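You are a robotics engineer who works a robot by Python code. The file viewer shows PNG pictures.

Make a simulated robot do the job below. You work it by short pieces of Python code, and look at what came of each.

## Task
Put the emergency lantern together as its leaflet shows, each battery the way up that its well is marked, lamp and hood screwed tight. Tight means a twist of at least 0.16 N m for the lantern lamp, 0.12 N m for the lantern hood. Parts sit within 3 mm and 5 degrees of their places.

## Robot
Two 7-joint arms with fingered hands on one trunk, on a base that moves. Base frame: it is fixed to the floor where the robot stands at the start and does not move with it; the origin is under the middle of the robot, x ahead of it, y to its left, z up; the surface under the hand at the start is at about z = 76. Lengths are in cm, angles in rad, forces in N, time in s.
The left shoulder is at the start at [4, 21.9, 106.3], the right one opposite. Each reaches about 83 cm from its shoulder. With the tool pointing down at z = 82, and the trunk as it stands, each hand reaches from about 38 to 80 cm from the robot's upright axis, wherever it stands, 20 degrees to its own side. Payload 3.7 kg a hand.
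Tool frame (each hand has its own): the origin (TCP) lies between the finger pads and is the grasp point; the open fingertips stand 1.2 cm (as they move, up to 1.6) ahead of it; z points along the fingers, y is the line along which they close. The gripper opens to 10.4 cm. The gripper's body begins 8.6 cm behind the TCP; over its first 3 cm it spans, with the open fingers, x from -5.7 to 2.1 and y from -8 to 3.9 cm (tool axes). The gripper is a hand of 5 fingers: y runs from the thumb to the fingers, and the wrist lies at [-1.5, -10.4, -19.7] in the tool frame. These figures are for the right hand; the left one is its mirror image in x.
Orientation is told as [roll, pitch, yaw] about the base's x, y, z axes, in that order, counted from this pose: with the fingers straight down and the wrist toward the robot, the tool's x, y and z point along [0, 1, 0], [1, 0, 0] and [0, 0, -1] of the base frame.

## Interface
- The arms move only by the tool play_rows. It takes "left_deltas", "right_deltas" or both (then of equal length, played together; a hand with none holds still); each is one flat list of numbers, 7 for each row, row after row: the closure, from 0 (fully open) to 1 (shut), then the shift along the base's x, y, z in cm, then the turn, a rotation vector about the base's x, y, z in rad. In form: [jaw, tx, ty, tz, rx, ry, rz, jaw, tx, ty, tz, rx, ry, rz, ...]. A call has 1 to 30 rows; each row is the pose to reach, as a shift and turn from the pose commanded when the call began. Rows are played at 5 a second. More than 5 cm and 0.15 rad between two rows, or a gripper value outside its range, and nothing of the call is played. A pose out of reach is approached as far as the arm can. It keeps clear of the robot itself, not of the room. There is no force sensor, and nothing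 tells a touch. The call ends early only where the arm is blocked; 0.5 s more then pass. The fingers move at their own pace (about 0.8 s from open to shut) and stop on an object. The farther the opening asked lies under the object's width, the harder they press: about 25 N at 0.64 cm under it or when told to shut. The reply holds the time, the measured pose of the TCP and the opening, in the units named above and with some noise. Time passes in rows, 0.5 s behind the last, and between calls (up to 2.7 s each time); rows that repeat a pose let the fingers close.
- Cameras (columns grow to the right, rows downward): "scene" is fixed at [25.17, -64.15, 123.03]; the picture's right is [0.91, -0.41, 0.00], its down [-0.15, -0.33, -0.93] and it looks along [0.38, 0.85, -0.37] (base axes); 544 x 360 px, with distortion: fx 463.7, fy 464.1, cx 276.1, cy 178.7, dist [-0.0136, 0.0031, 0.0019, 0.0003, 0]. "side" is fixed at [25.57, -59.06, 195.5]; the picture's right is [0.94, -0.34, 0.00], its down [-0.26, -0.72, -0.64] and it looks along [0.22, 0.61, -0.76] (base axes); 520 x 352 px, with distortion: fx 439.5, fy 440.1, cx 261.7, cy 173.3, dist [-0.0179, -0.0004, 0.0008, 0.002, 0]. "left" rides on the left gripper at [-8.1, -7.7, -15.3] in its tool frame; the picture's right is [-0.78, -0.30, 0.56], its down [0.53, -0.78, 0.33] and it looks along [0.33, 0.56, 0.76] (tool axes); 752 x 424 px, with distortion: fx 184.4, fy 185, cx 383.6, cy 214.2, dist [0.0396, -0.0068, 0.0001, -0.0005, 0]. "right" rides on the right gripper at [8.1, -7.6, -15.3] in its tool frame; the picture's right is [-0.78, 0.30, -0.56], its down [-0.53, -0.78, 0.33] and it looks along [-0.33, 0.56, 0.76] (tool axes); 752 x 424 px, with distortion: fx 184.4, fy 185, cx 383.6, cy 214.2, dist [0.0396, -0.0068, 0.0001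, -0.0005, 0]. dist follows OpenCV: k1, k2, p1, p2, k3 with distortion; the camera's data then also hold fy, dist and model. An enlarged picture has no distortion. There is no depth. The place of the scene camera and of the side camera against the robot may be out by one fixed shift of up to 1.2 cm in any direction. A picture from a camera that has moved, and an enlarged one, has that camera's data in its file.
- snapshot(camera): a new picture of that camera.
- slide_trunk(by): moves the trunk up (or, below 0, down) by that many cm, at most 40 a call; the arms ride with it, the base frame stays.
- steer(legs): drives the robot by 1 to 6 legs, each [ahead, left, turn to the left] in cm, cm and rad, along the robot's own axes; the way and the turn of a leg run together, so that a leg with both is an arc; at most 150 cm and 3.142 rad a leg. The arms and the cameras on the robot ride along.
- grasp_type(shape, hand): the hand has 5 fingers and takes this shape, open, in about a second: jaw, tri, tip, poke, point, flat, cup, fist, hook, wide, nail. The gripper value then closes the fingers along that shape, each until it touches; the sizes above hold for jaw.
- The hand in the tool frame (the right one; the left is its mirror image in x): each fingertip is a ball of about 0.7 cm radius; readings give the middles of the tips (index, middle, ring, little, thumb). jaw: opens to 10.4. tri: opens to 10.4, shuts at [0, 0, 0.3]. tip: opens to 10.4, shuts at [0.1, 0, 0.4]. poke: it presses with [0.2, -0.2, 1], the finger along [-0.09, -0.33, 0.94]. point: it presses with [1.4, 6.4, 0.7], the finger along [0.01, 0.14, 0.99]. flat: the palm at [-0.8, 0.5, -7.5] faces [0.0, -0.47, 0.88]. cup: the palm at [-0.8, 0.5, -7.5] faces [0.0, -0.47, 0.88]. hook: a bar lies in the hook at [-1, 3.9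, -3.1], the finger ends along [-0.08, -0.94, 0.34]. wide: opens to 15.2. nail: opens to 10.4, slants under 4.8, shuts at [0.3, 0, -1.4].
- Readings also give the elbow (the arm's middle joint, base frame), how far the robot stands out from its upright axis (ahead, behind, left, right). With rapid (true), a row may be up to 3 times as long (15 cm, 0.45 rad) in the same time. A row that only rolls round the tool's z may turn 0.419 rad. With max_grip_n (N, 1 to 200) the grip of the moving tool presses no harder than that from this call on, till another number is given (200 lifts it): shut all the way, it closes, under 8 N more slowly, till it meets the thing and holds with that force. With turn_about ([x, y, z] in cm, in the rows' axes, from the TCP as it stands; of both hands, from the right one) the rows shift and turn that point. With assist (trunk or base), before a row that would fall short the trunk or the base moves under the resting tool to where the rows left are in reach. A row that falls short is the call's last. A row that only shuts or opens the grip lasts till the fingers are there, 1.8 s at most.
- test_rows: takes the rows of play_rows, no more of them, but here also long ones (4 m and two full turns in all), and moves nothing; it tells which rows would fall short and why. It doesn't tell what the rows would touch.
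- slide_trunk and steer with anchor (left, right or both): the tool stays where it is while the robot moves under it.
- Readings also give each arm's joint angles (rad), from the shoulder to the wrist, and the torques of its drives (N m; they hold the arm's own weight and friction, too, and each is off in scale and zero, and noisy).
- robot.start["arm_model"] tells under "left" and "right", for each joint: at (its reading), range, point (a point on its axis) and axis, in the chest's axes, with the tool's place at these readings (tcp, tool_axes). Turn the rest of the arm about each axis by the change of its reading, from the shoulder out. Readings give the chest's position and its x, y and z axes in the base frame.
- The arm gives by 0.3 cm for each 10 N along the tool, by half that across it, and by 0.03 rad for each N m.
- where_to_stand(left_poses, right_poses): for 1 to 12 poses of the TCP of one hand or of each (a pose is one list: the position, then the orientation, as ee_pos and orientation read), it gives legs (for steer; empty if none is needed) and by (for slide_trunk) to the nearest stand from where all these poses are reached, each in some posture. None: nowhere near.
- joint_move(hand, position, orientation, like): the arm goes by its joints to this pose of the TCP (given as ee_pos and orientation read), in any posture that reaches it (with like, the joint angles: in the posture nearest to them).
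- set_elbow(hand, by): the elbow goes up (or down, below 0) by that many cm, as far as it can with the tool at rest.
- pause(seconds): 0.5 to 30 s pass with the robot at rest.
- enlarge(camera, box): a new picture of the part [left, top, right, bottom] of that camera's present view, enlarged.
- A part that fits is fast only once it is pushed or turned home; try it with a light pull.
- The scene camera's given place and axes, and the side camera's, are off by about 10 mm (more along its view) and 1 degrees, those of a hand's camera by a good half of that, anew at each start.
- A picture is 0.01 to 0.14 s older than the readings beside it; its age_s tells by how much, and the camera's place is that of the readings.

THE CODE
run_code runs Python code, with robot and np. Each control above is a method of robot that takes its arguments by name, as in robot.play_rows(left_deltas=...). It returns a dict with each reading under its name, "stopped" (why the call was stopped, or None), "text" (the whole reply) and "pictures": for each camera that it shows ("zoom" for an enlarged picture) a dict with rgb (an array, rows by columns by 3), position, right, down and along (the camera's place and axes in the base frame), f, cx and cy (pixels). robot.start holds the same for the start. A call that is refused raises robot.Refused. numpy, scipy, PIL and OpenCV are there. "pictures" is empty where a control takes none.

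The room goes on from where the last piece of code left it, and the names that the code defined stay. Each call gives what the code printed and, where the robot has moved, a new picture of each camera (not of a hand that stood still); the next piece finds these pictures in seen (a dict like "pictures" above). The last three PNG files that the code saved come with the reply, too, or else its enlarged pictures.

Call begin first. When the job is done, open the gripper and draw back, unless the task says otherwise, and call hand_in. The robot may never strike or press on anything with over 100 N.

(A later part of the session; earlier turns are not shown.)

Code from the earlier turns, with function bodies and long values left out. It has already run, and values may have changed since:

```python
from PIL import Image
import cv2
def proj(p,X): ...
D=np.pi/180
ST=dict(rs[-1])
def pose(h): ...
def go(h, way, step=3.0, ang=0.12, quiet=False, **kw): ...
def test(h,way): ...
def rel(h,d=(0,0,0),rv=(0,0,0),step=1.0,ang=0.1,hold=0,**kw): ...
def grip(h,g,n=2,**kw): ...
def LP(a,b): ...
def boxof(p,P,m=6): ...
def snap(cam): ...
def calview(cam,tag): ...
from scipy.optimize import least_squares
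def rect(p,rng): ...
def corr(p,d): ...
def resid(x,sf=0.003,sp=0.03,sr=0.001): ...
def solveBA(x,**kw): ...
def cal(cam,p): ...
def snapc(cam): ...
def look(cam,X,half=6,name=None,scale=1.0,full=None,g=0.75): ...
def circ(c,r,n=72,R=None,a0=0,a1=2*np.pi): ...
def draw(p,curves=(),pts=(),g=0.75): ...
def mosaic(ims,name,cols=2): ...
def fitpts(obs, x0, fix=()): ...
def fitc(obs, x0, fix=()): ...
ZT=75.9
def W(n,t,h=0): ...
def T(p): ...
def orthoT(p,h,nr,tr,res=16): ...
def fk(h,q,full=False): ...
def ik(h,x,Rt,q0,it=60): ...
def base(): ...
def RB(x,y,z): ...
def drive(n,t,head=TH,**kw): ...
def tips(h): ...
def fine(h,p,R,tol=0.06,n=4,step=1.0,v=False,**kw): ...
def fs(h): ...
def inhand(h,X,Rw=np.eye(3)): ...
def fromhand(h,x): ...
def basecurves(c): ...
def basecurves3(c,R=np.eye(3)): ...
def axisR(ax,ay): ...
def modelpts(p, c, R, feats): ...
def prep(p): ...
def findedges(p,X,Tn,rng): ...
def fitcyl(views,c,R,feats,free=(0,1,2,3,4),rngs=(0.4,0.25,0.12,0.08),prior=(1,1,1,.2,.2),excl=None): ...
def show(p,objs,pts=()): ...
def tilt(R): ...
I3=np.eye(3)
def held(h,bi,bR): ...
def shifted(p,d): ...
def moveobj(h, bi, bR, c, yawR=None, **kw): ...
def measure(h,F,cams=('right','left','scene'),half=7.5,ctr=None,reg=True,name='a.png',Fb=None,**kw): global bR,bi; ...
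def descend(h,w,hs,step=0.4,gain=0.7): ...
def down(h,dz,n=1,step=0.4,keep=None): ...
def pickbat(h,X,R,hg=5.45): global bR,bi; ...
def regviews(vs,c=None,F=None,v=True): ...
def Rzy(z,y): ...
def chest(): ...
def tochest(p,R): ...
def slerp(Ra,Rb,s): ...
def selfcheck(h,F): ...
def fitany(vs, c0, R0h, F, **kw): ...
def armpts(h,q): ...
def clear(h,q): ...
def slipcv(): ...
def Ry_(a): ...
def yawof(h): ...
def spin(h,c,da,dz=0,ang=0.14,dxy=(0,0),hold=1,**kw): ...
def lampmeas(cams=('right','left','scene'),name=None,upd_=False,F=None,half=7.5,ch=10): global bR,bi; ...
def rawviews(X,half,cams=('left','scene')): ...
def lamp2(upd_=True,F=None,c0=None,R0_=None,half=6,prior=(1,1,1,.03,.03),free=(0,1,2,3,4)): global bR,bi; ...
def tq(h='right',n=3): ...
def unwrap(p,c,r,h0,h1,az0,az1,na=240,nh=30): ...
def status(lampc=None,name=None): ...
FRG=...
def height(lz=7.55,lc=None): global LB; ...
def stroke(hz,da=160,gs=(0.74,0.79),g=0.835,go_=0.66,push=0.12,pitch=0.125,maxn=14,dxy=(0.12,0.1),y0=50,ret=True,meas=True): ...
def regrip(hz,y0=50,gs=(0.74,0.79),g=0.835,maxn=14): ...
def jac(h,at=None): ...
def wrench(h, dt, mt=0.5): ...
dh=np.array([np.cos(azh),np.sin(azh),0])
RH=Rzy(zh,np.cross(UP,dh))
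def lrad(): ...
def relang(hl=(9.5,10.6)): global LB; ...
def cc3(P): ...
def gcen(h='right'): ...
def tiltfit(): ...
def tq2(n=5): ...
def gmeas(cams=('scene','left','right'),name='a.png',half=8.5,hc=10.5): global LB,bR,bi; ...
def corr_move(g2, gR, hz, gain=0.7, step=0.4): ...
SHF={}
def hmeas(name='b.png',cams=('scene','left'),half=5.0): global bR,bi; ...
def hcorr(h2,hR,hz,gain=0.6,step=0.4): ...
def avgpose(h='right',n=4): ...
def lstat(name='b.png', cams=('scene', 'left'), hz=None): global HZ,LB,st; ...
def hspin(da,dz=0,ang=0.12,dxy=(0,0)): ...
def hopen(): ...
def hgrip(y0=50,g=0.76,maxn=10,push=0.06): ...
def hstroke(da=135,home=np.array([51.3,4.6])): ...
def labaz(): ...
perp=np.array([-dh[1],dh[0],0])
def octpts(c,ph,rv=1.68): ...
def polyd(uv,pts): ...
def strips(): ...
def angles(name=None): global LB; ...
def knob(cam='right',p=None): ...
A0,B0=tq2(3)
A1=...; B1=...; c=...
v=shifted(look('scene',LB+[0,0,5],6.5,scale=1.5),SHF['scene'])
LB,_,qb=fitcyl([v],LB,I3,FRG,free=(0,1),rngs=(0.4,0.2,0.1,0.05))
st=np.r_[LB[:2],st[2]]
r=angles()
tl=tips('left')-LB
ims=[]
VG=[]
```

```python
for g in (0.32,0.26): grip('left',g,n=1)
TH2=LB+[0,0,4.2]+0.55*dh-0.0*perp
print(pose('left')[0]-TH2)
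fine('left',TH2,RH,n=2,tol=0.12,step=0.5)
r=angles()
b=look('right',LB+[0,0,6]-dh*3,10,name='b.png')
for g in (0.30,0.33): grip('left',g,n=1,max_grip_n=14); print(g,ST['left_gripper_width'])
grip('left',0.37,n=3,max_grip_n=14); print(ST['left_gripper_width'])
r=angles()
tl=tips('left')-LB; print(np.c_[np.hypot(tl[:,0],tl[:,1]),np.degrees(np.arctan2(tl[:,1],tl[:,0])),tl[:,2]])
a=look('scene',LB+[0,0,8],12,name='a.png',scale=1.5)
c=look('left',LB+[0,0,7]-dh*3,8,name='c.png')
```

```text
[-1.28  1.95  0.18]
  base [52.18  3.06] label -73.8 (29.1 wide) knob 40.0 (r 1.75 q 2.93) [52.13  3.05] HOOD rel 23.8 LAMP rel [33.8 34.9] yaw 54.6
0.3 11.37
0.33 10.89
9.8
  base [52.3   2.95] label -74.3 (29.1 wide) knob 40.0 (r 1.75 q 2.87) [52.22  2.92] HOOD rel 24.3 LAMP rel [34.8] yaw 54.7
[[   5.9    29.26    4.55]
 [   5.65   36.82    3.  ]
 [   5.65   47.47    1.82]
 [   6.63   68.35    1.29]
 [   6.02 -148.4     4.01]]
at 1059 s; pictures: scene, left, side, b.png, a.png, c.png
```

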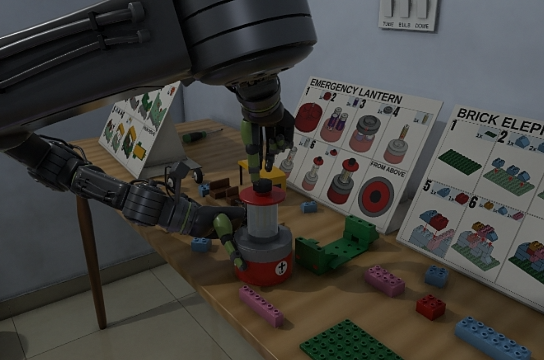

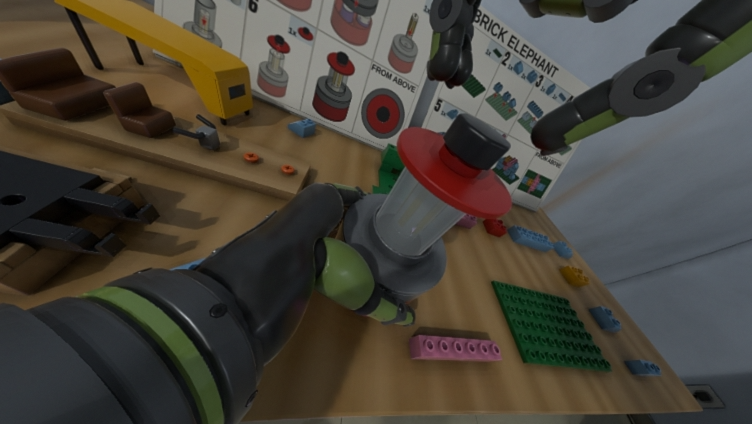

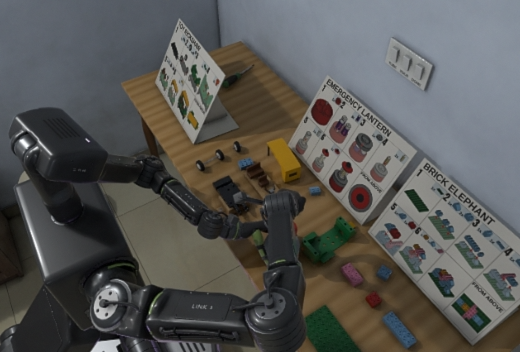

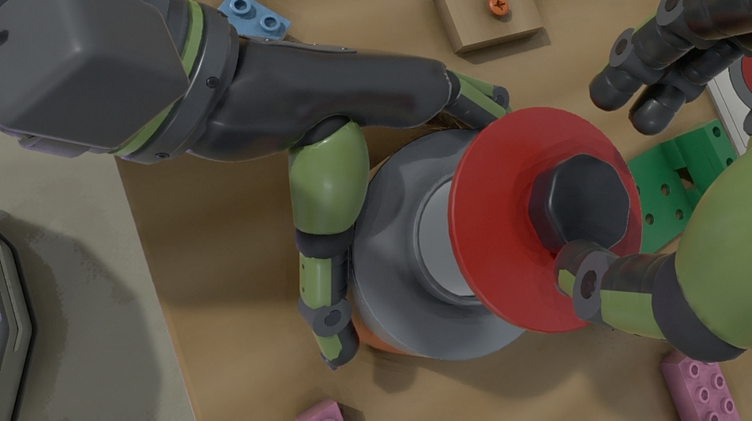

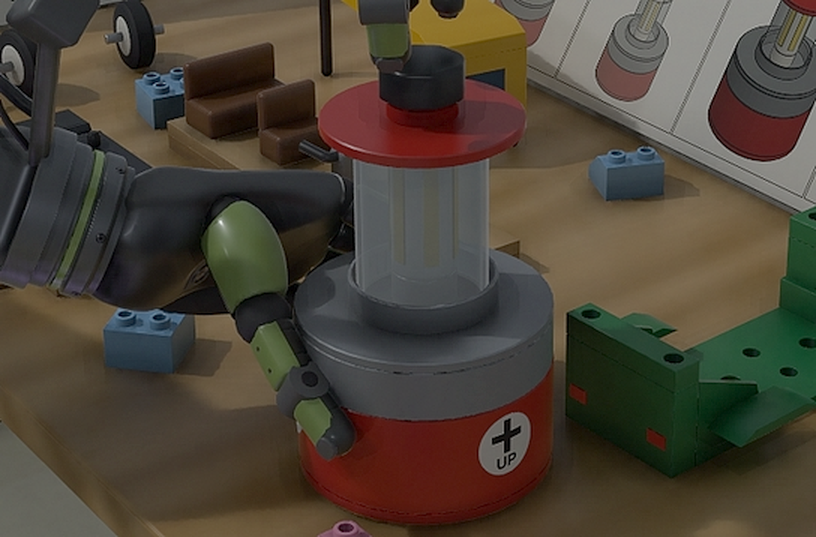

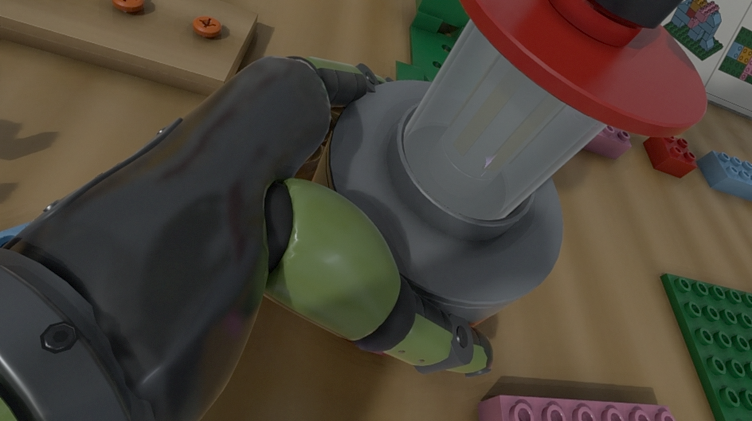

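```python
rel('right',(-1.3,2.1,2.0),step=1.0)
rel('left',-dh*2.5,step=0.25,hold=2)
LB=LB-dh*2.3; st=np.r_[LB[:2],st[2]]
v=shifted(look('scene',LB+[0,0,5],6.5,scale=1.5),SHF['scene']); LB,_,qb=fitcyl([v],LB,I3,FRG,free=(0,1),rngs=(0.8,0.4,0.2,0.1,0.05)); print(LB,qb); st=np.r_[LB[:2],st[2]]
r=angles('b.png')
tl=tips('left')-LB; print(np.c_[np.hypot(tl[:,0],tl[:,1]),np.degrees(np.arctan2(tl[:,1],tl[:,0])),tl[:,2]],ST['left_gripper_width'])
a=look('scene',LB+[0,0,8],12,name='a.png',scale=1.5)
```

```text
[50.98  5.27 75.9 ] (40, 0.85)
  base [50.9  5.4] label -81.9 (83.7 wide) knob 35.9 (r 1.77 q 2.10) [52.04  3.4 ] HOOD rel 27.8 LAMP rel [11.7] yaw 54.7
[[   5.47   23.21    4.49]
 [   5.1    31.89    2.9 ]
 [   5.09   44.28    1.71]
 [   5.45   66.29    1.21]
 [   5.72 -142.85    3.94]] 9.69
at 1063 s; pictures: scene, right, left, side, b.png, a.png
```

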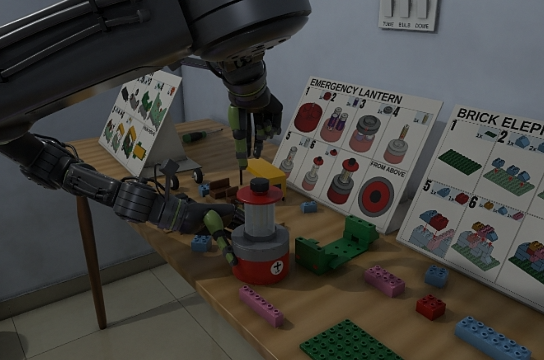

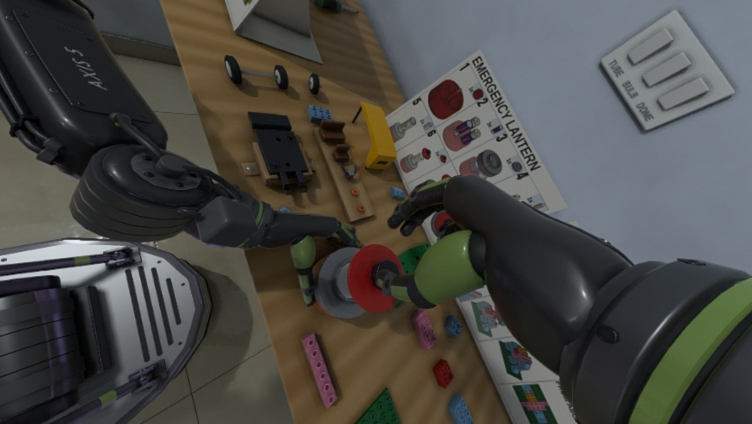

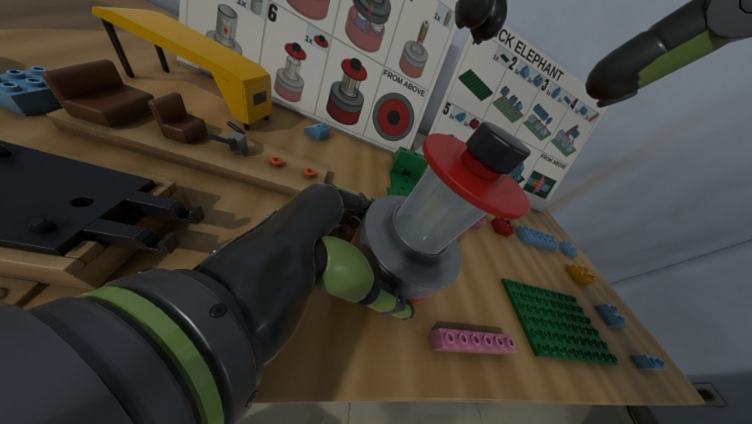

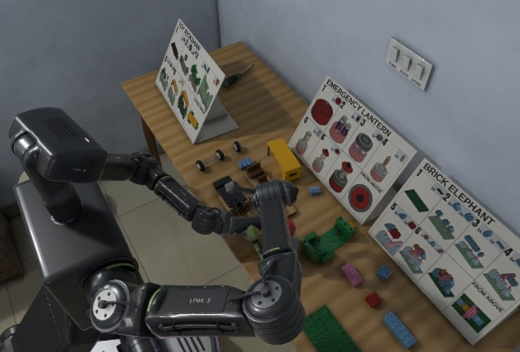

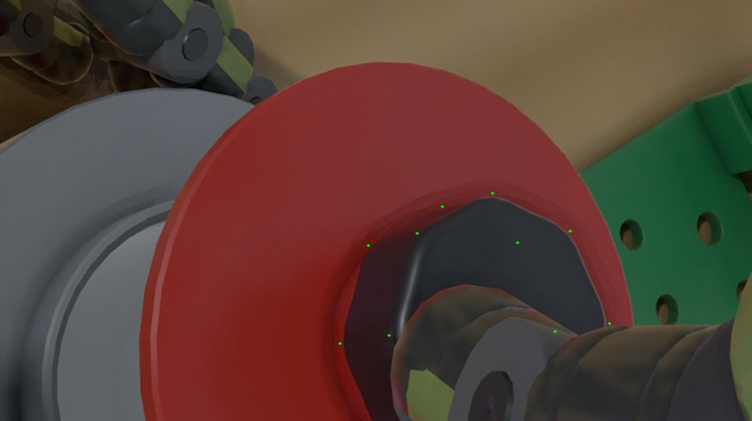

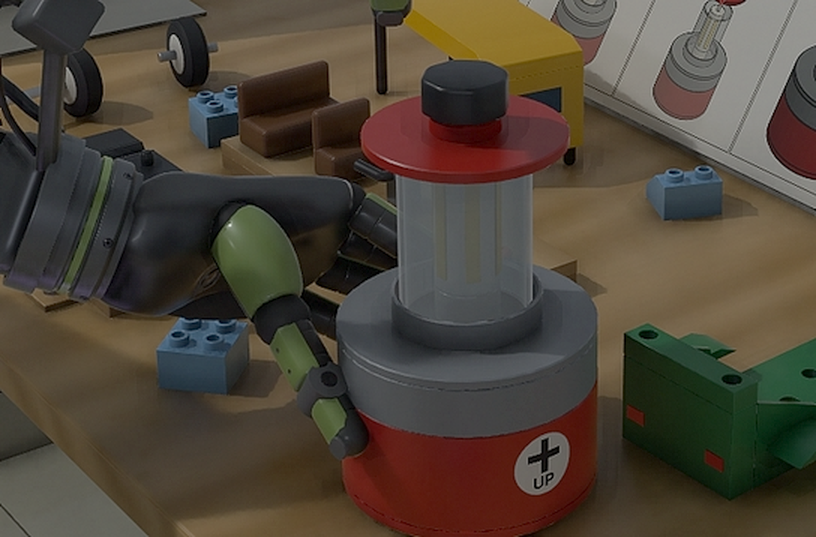

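```python
LB=np.array([52.0,3.4,ZT])
def refit():
    global LB,st
    v=shifted(look('scene',LB+[0,0,5],6.5,scale=1.5),SHF['scene']); LB,_,qb=fitcyl([v],LB,I3,FRG,free=(0,1),rngs=(0.6,0.4,0.2,0.1,0.05)); st=np.r_[LB[:2],st[2]]; print('LB',LB,qb)
refit()
for g in (0.32,0.26): grip('left',g,n=1)
TH2=LB+[0,0,4.2]-0.35*dh-0.25*perp
fine('left',TH2,RH,n=2,tol=0.12,step=0.5)
refit()
grip('right',0.08,n=2)
R55=Ry_(52)
go('right',[(np.r_[LB[:2],ZT+20]+0.2*R55[:,0],R55)],step=1.0)
r=angles('b.png')
p,R=pose('right'); print((tips('right')-p)@R)
a=look('scene',LB+[0,0,11],12,name='a.png',scale=1.5)
```

```text
LB [51.94  3.42 75.9 ] (145, 0.92)
LB [51.94  3.27 75.9 ] (150, 0.85)
right pos [51.81, 3.43, 96.06] rpy [ 0.2  0.1 52.2] w 9.47 q [ 2.06  0.78 -2.06  1.94 -1.61  0.74 -2.62] elb [35.81, -32.24, 122.5]
  base [51.94  3.26] label -78.6 (29.1 wide) knob 35.8 (r 1.77 q 3.05) [52.08  3.19] HOOD rel 24.4 LAMP rel [34.9] yaw 52.2
[[ 0.9   5.37  0.33]
 [-0.99  5.5   0.46]
 [-2.52 -0.74 -5.61]
 [-3.6  -0.75 -6.22]
 [-0.03 -5.57  0.19]]
at 1071 s; pictures: scene, right, left, side, b.png, a.png
```

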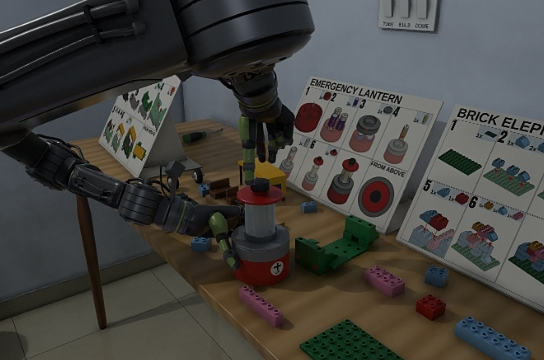

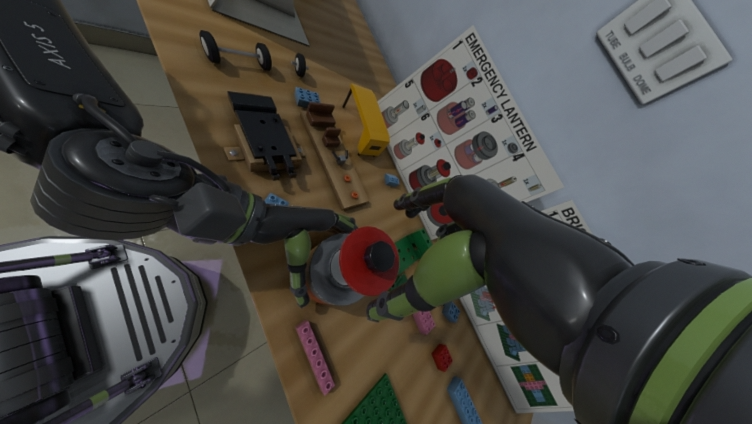

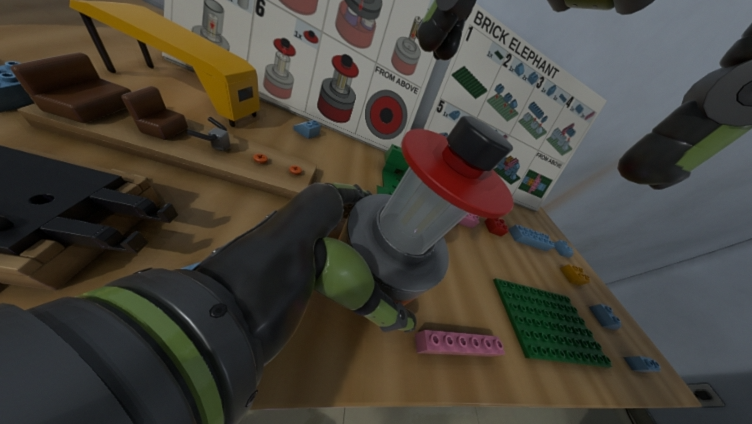

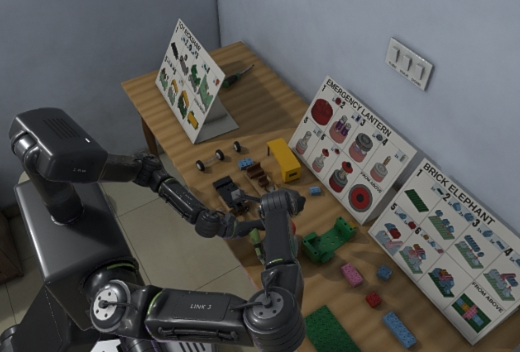

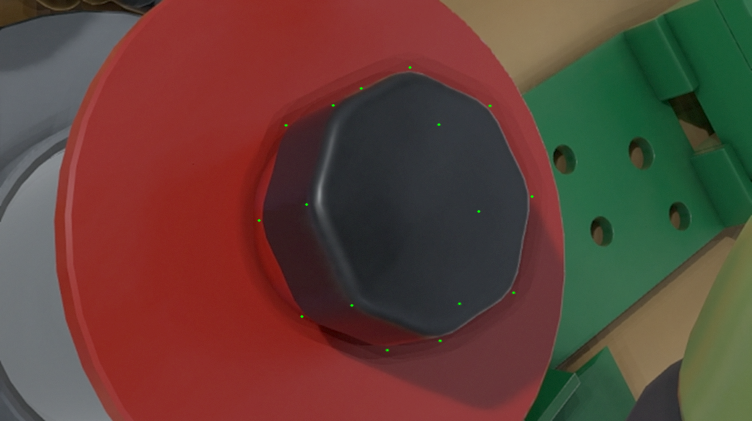

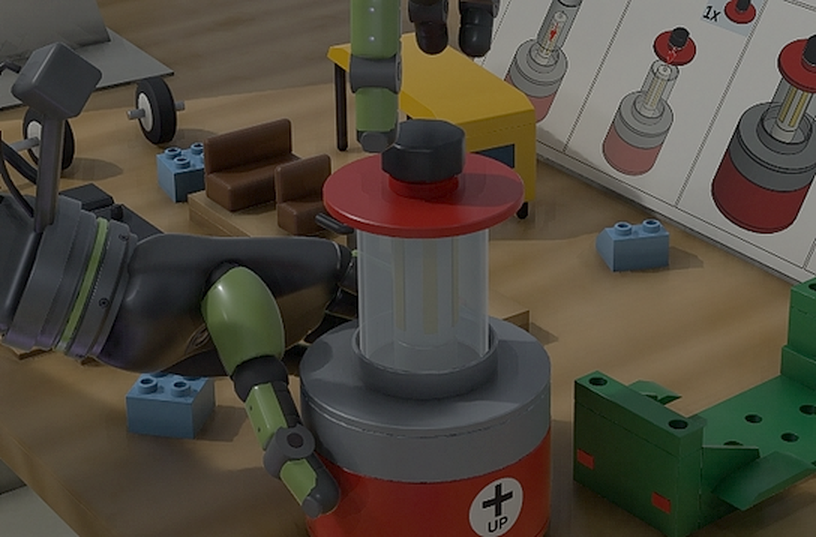

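```python
tg=np.array([52.0,3.23,ZT+15.3])+0.08*R55[:,0]
fine('right',tg+[0,0,2],R55,n=2,tol=0.1); rel('right',(0,0,-2),step=0.7,hold=1)
pa=avgpose(n=3); print(pa-tg)
if np.linalg.norm(pa-tg)>0.1: rel('right',(tg-pa)*0.8,hold=1)
for g in (0.15,0.19,0.22,0.245): grip('right',g,n=1,max_grip_n=16); print(g,ST['right_gripper_width'])
grip('right',0.275,n=3,max_grip_n=16); print(ST['right_gripper_width']); gcen(); print(tips('right')[[0,1,4],2]-ZT)
for g in (0.30,0.33,0.36): grip('left',g,n=1,max_grip_n=22); print(g,ST['left_gripper_width'])
grip('left',0.40,n=3,max_grip_n=22); print(ST['left_gripper_width'])
r=angles()
tl=tips('left')-LB; print(np.c_[np.hypot(tl[:,0],tl[:,1]),np.degrees(np.arctan2(tl[:,1],tl[:,0])),tl[:,2]])
a=look('scene',LB+[0,0,11],12,name='a.png',scale=1.5)
c=look('left',LB+[0,0,15],6,name='c.png')
```

```text
[ 0.07  0.12 -0.23]
0.15 8.64
0.19 8.43
0.22 8.11
0.245 7.3
7.52
  grip centre [51.81  3.43] r 4.61 tool off [0.33 0.02]
[14.86 14.84 15.02]
0.3 9.83
0.33 10.54
0.36 10.29
9.68
  base [52.09  3.06] label -77.3 (29.1 wide) knob 35.6 (r 1.75 q 2.22) [52.02  3.11] HOOD rel 22.9 LAMP rel [34.4] yaw 51.7
[[   6.19   39.59    4.72]
 [   5.6    44.6     3.23]
 [   5.7    56.58    1.94]
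 [   6.61   74.88    1.42]
 [   6.13 -157.31    4.2 ]]
at 1083 s; pictures: scene, right, left, side, a.png, c.png
```

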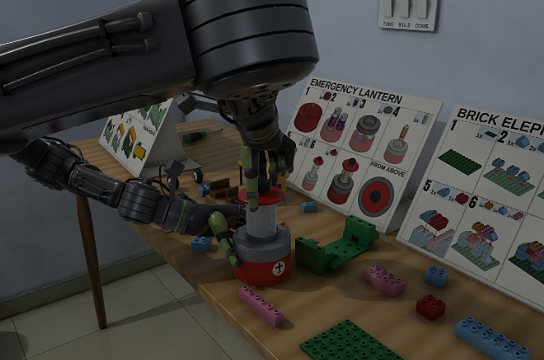

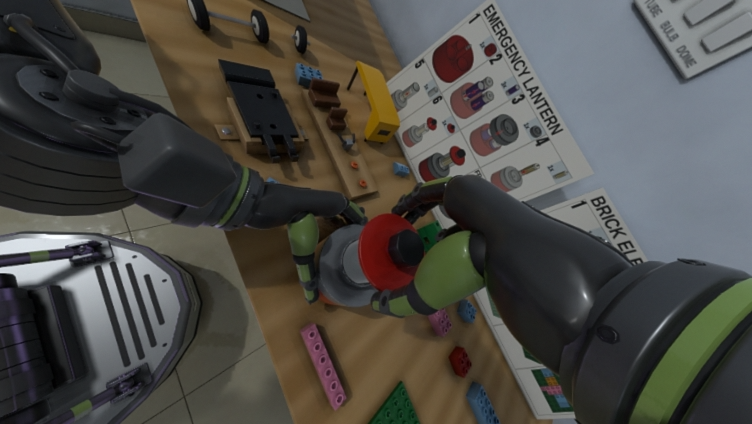

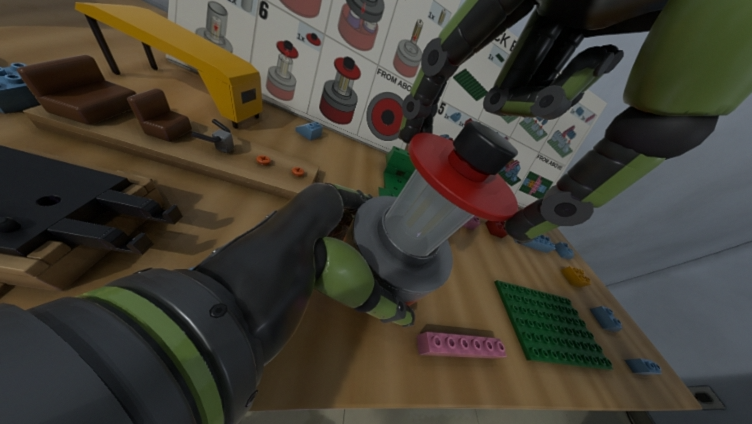

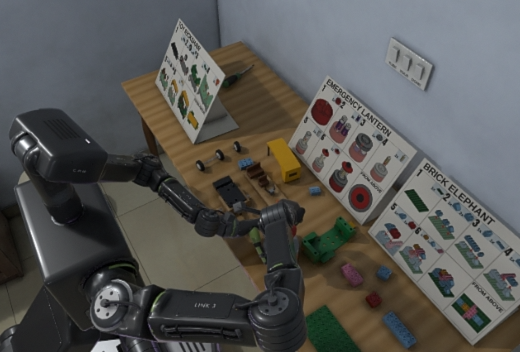

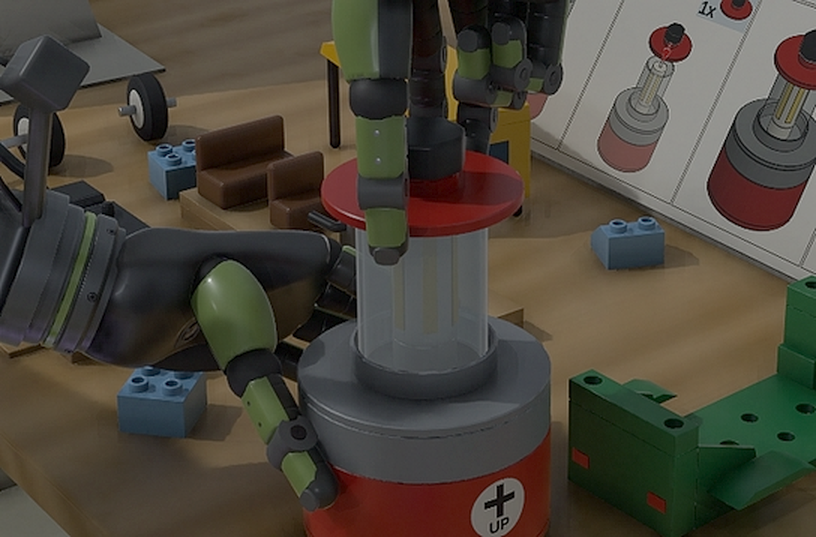

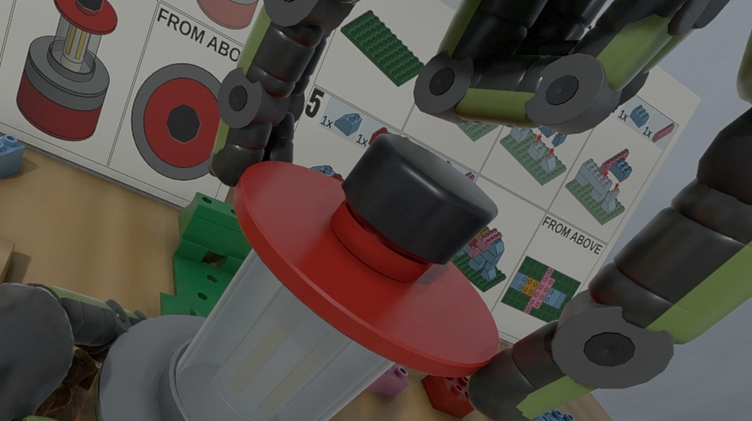

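```python
grip('right',0.305,n=3,max_grip_n=18); print(ST['right_gripper_width']); c=gcen()
A0,B0=tq2(3); r=angles()
def tstep(da=-5):
    global r,A1,B1
    pa=avgpose(n=2); cc=np.r_[0.5*(r[2][:2]+LB[:2]),pa[2]]
    spin('right',pose('right')[0]+(cc-pa),da,ang=0.03); A1,B1=tq2(3)
    print('dq',A1-A0,'R',wrench('right',A1-A0)[0],'L',wrench('left',B1-B0)[0],ST['right_gripper_width'],ST['left_gripper_width']); gcen(); r=angles('b.png')
for i in range(3): tstep()
a=look('scene',LB+[0,0,11],12,name='a.png',scale=1.5)
```

```text
7.51
  grip centre [52.48  2.58] r 4.68 tool off [-0.68 -0.21]
  base [52.3   2.88] label -76.8 (29.1 wide) knob 36.2 (r 1.75 q 2.04) [52.23  2.94] HOOD rel 23.0 LAMP rel [37.1 37. ] yaw 51.7
dq [-0.21 -0.61 -0.19  0.04  0.07 -0.01  0.22] R [-0.13  2.13 -1.23 -0.2  -0.13 -0.37] L [ 0.47 -1.59  0.03 -0.05 -0.06  0.3 ] 7.75 9.72
  grip centre [52.37  2.62] r 4.69 tool off [-0.72 -0.2 ]
  base [52.44  2.74] label -77.1 (29.1 wide) knob 36.7 (r 1.73 q 1.85) [52.48  2.73] HOOD rel 23.8 LAMP rel [34.7] yaw 47.0
dq [-0.01 -0.27 -0.3  -0.38 -0.42  0.15  0.16] R [ 0.22  1.85 -2.13 -0.13 -0.7  -0.56] L [ 0.08 -2.43  0.1   0.   -0.1   0.39] 7.57 9.65
  grip centre [52.53  2.65] r 4.60 tool off [-0.81 -0.12]
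  base [52.61  2.77] label -76.8 (29.1 wide) knob 37.5 (r 1.72 q 1.92) [52.59  2.67] HOOD rel 24.3 LAMP rel [35.5] yaw 41.9
dq [ 0.31  0.58 -0.47 -0.98 -1.03  0.31  0.03] R [ 1.11  0.12 -2.87  0.21 -1.25 -0.51] L [-2.78 -2.49 -0.1  -0.01 -0.06  0.17] 7.5 9.33
  grip centre [52.61  2.16] r 4.64 tool off [-1.21 -0.18]
  base [52.5   2.47] label -78.8 (29.1 wide) knob 34.2 (r 1.75 q 1.97) [52.56  2.43] HOOD rel 23.1 LAMP rel [36.7] yaw 37.1
at 1096 s; pictures: scene, right, left, side, b.png, a.png
```

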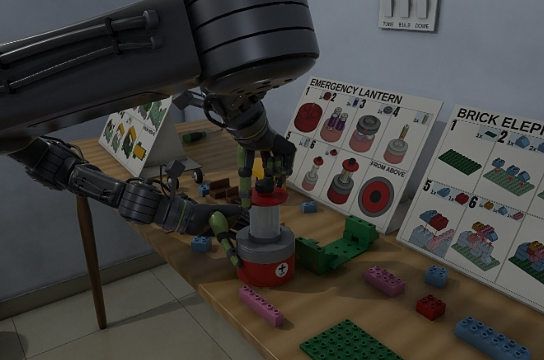

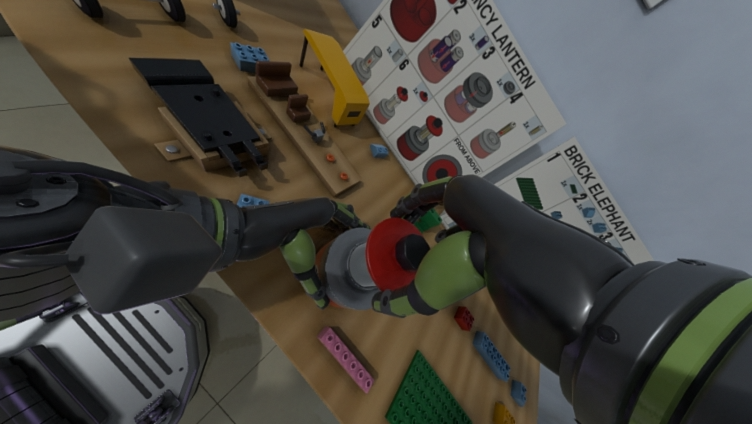

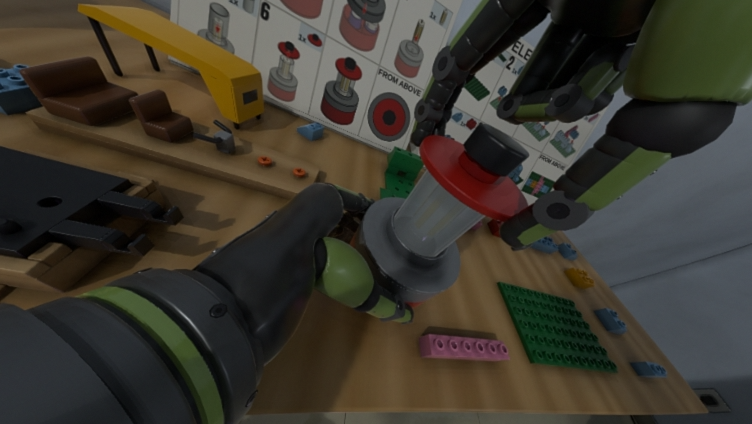

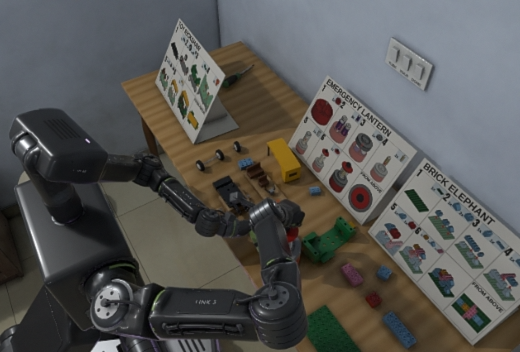

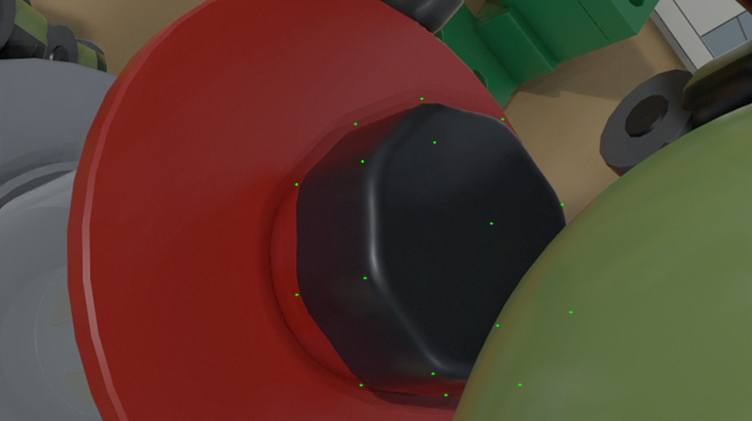

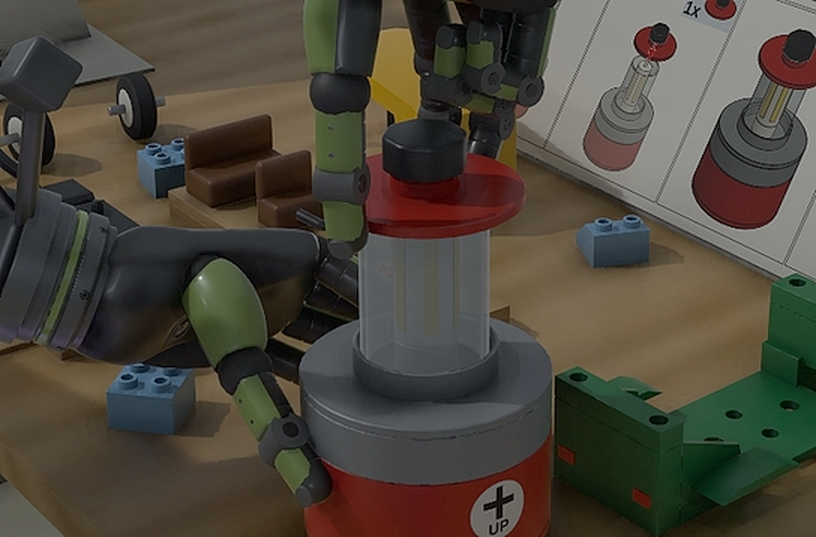

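```python
for g in (0.34,0.26): grip('left',g,n=1)
for g in (0.25,0.18,0.05): grip('right',g,n=1)
refit(); print(T(LB))
rel('right',(0,0,3.5),step=1.0)
go('right',[(np.r_[LB[:2],ZT+19.5]+0.1*R55[:,0],R55)],step=1.0)
grip('right',0.49,n=2,max_grip_n=200)
r=angles('b.png')
p,R=pose('right'); print((tips('right')-p)@R)
a=look('scene',LB+[0,0,9],13,name='a.png',scale=1.5)
c=look('left',LB+[0,0,16.5],6,name='c.png')
```

```text
LB [52.73  2.4  75.9 ] (155, 0.89)
[52.08 -8.62  0.  ]
right pos [52.59, 2.49, 95.6] rpy [ 0.1 -0.1 52.2] w 9.72 q [ 2.03  0.81 -2.05  1.92 -1.6   0.74 -2.68] elb [35.71, -33.02, 121.49]
  base [52.73  2.4 ] label -77.7 (28.8 wide) knob 34.8 (r 1.75 q 3.09) [52.78  2.36] HOOD rel 22.5 LAMP rel [38.4 37.9] yaw 52.0
[[ 0.93  3.42  0.44]
 [-0.85  3.39  0.4 ]
 [-2.51 -0.7  -5.52]
 [-3.58 -0.77 -6.13]
 [-0.06 -3.39  0.32]]
at 1105 s; pictures: scene, right, left, side, b.png, a.png, c.png
```

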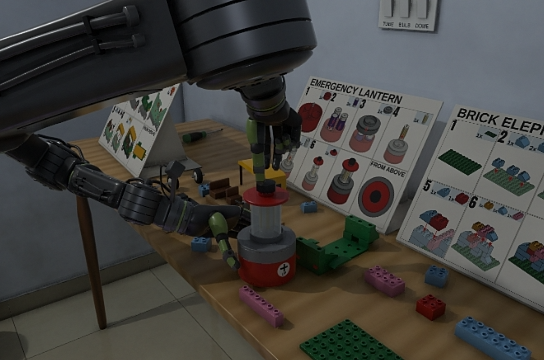

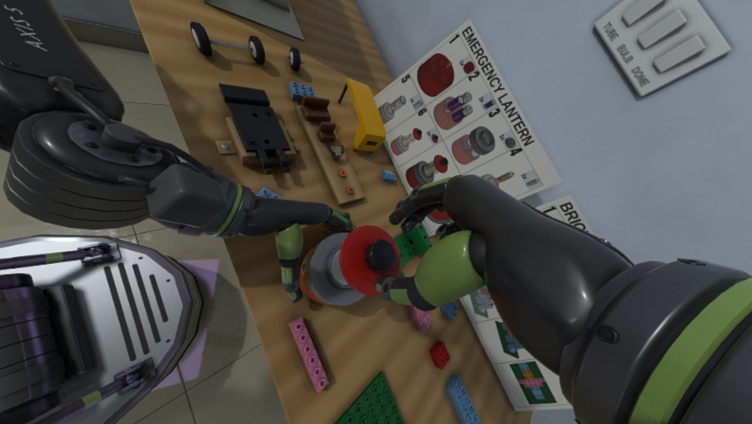

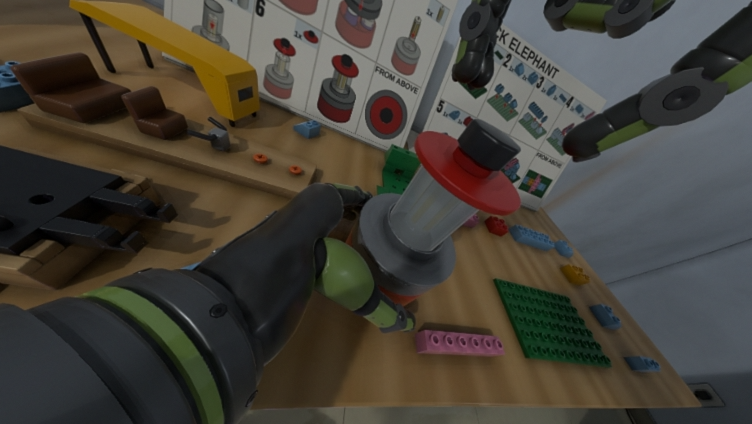

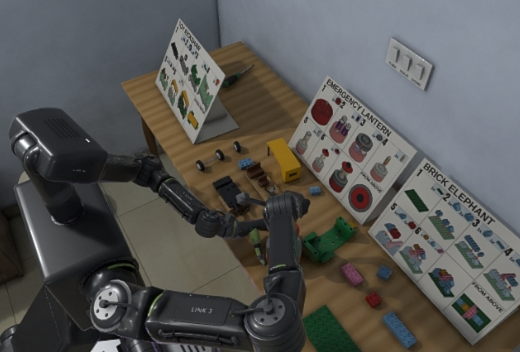

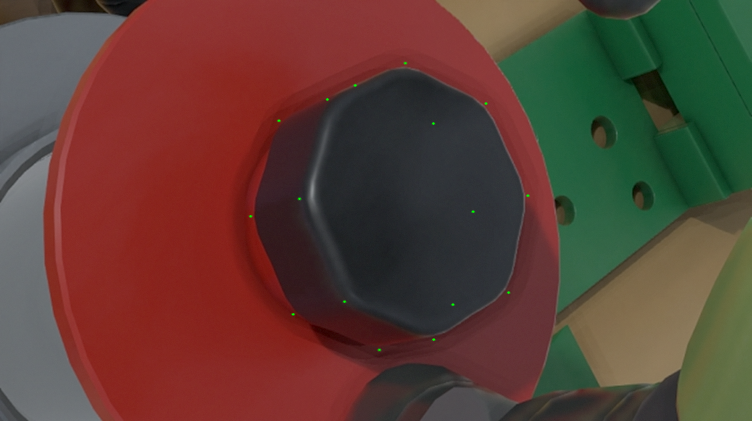

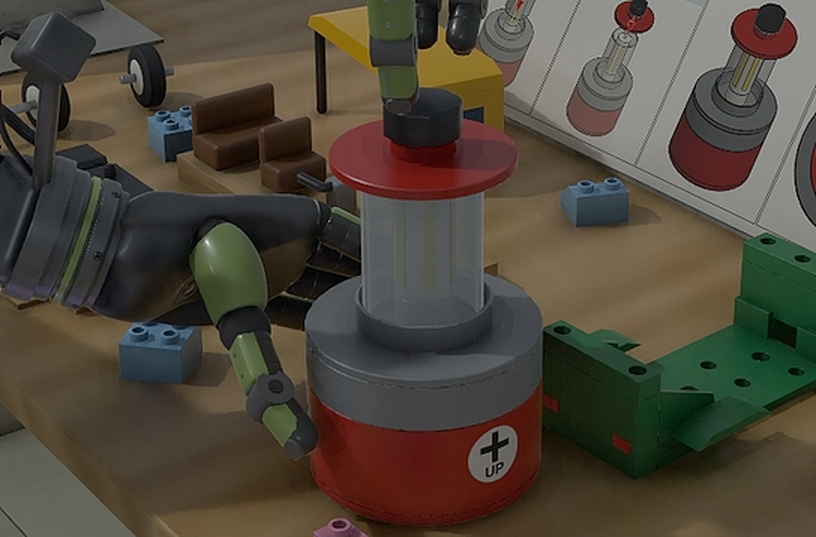

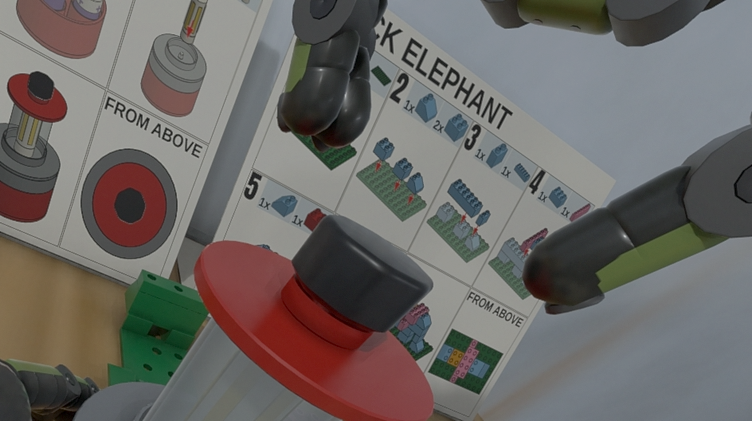

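```python
from scipy.ndimage import map_coordinates
from scipy.special import erf
def strips(plot=None):
    q=shifted(look('scene',LB+[0,0,11],3.2,scale=1.5),SHF['scene'])
    o=q['position']-LB; a0=np.arctan2(o[1],o[0]); u=np.array([-np.sin(a0),np.cos(a0),0]); f=np.array([np.cos(a0),np.sin(a0),0]); Dd=np.hypot(o[0],o[1])
    s=np.linspace(-1.9,1.9,381); hs=np.linspace(9.3,11.4,30)
    P=LB+s[None,:,None]*u+hs[:,None,None]*np.array([0,0,1.]); uv=proj(q,P.reshape(-1,3))
    im=np.stack([map_coordinates(q['rgb'][...,k].astype(float),[uv[:,1],uv[:,0]],order=1) for k in range(3)],-1).reshape(len(hs),len(s),3)
    y=(0.5*(im[...,0]+im[...,1])-im[...,2]).mean(0)
    def mod(x):
        x0,ph,w,r_=x; m=np.zeros_like(s); cols=[np.ones_like(s),s,s*s,0.5*(erf((s-x0+1.28)/0.03)-erf((s-x0-1.28)/0.03))]
        for k in range(-2,3):
            a=np.clip((ph+60*k+np.array([-w/2,w/2]))*D,-np.pi/2,np.pi/2)
            if a[1]-a[0]<0.02: continue
            e=x0+r_*np.sin(a)/(1-r_*np.cos(a)/Dd); cols.append(0.5*(erf((s-e[0])/0.03)-erf((s-e[1])/0.03)))
        A_=np.array(cols).T; c_,*_=np.linalg.lstsq(A_,y,rcond=None); return A_@c_
    best=None
    for ph in range(-30,30,8):
        for x0 in (-0.08,0.08):
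            r_=least_squares(lambda x:np.r_[mod(x)-y,(x[2]-25)*0.5,(x[3]-1.33)*100],[x0,ph,25,1.33],x_scale=[.02,1,1,.02])
            if best is None or r_.cost<best.cost: best=r_
    x=best.x
    if plot:
        img=np.full((300,762,3),255,np.uint8); lo,hi=y.min()-1,y.max()+1
        for yy,col in ((y,(0,0,0)),(mod(x),(255,0,0))): cv2.polylines(img,[np.c_[np.arange(381)*2,299*(hi-yy)/(hi-lo)].astype(np.int32)],False,col,1)
        Image.fromarray(img).save(plot); print(x,best.cost)
    return [np.degrees(a0)+x[1]],np.degrees(a0)
print(strips('a.png')); r=angles(); r=angles()
```

```text
[ 0.02  9.86 25.68  1.36] 135.14182951699047
([np.float64(-102.97200455971311)], np.float64(-112.83228343386611))
  base [52.73  2.4 ] label -77.7 (28.8 wide) knob 34.8 (r 1.75 q 3.07) [52.78  2.36] HOOD rel 22.5 LAMP rel [34.7] yaw 52.0
  base [52.73  2.4 ] label -77.8 (29.1 wide) knob 34.8 (r 1.75 q 3.14) [52.78  2.36] HOOD rel 22.6 LAMP rel [34.9] yaw 52.0
at 1105 s; pictures: a.png
```

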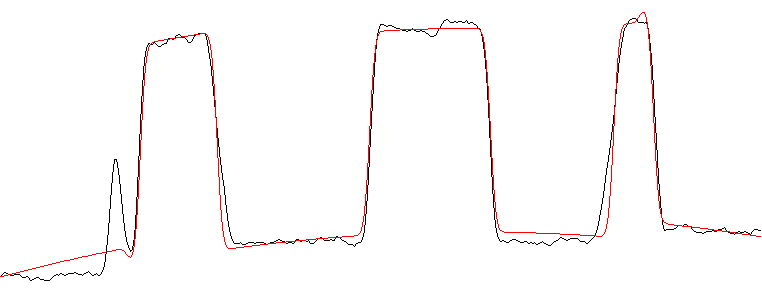

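```python
grip('right',0.525,n=2)
tg=np.r_[0.5*(LB[:2]+r[2][:2]),ZT+17.1]
fine('right',tg,R55,n=2,tol=0.1); pa=avgpose(n=3); print(pa-tg)
rel('right',np.r_[(tg-pa)[:2]*0.8,ZT+16.75-pa[2]],hold=1)
A0,B0=tq2(3)
for i in range(14):
    rel('right',(0,0,-0.13),step=0.15,hold=1); t1=tq('right',1); w,_=wrench('right',t1-A0)
    tp=tips('right')[[0,1,4]]-LB
    print('h %.2f'%(pose('right')[0][2]-ZT),'F',w,'r',np.hypot(tp[:,0],tp[:,1]),'z',tp[:,2])
    if w[2]<-18: break
r=angles()
c=look('left',LB+[0,0,16.5],6,name='c.png'); a=look('scene',LB+[0,0,11],12,name='a.png',scale=1.5)
```

```text
[-0.11  0.19 -0.04]
h 16.71 F [ 0.16 -1.   -0.56  0.25  0.02  0.08] r [3.14 3.23 3.44] z [16.34 16.33 16.36]
h 16.50 F [ 0.05 -0.64 -0.34  0.18 -0.02  0.02] r [3.21 3.29 3.37] z [16.13 16.12 16.15]
h 16.47 F [ 1.82  1.09 -2.48 -0.13  0.44  0.28] r [3.2  3.3  3.37] z [16.1  16.09 16.12]
h 16.45 F [ 2.91  1.26 -5.89  0.    0.55  0.41] r [3.22 3.32 3.36] z [16.08 16.07 16.1 ]
h 16.64 F [ 1.03 -1.06 -8.26  0.55  0.04  0.34] r [3.14 3.29 3.43] z [16.27 16.26 16.29]
h 16.64 F [  2.97   0.87 -12.79   0.38   0.74   0.68] r [3.14 3.28 3.43] z [16.27 16.27 16.28]
h 16.56 F [  3.87   1.86 -17.93   0.64   0.56   0.63] r [3.26 3.37 3.14] z [16.12 16.18 16.24]
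h 16.53 F [  4.24   2.95 -20.76   0.69   0.33   0.43] r [3.28 3.31 3.11] z [16.09 16.08 16.2 ]
  base [52.71  2.37] label -77.7 (28.8 wide) knob 34.7 (r 1.78 q 2.89) [52.83  2.4 ] HOOD rel 22.5 LAMP rel [34.9] yaw 52.1
at 1115 s; pictures: scene, right, side, c.png, a.png
```

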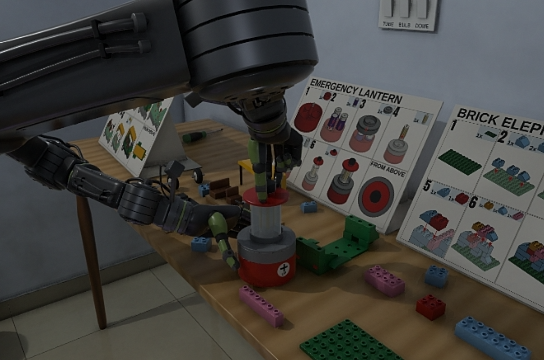

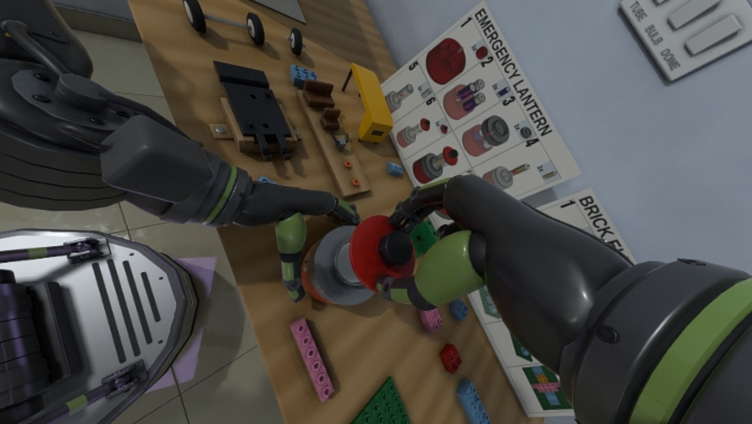

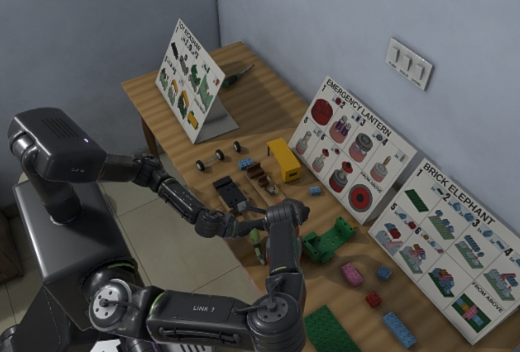

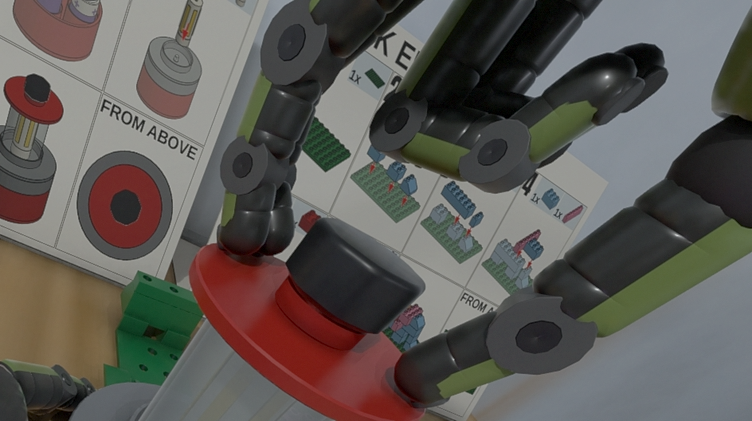

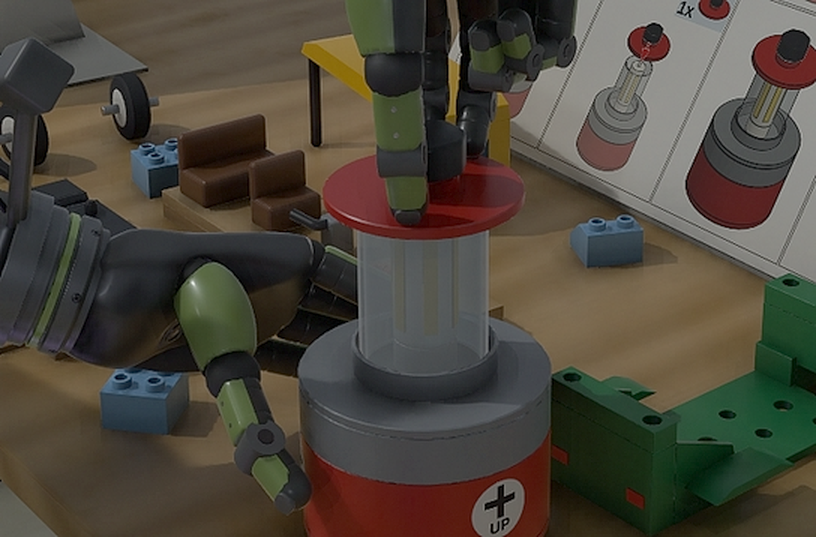

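```python
A0p=tq('right',2)
def pstep(da=-6):
    global r,A1
    spin('right',pose('right')[0],da,ang=0.05); A1=tq('right',2)
    tp=tips('right')[[0,1,4]]-LB
    print('dq',A1-A0p,'R',wrench('right',A1-A0p)[0],'Fz %.1f'%wrench('right',A1-A0)[0][2],'r',np.hypot(tp[:,0],tp[:,1]),'az',np.degrees(np.arctan2(tp[:,1],tp[:,0]))); r=angles('b.png')
for i in range(3):
    pstep()
    if np.linalg.norm(LB[:2]-[52.71,2.37])>0.5: break
c=look('left',LB+[0,0,16.5],6,name='c.png'); a=look('scene',LB+[0,0,11],12,name='a.png',scale=1.5)
```

```text
dq [ 0.01 -0.19  0.    0.49  0.44  0.    0.15] R [-1.29 -0.08  0.92 -0.02  0.28 -0.02] Fz -19.7 r [3.2  3.35 3.38] az [  54.26   25.52 -127.68]
  base [52.72  2.39] label -78.0 (28.8 wide) knob 32.1 (r 1.75 q 2.90) [52.65  2.39] HOOD rel 20.1 LAMP rel [34.9] yaw 46.1
dq [-0.25 -0.15  0.1   0.1   0.52 -0.1   0.11] R [ 0.43  0.17  0.86 -0.03  0.71  0.2 ] Fz -20.1 r [3.17 3.29 3.23] az [  50.15   20.96 -137.67]
  base [52.71  2.4 ] label -78.0 (28.8 wide) knob 28.5 (r 1.75 q 2.72) [52.69  2.34] HOOD rel 16.5 LAMP rel [34.7] yaw 40.1
dq [ 0.71 -0.08  0.6   0.14  0.57 -0.16  0.28] R [-0.75  0.11  2.82 -0.03  0.61 -0.06] Fz -18.4 r [3.41 3.5  3.14] az [  42.98   15.16 -135.1 ]
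  base [52.71  2.41] label -78.2 (28.8 wide) knob 28.1 (r 1.76 q 2.83) [52.62  2.37] HOOD rel 16.3 LAMP rel [34.9] yaw 34.6
at 1121 s; pictures: scene, right, side, b.png, c.png, a.png
```

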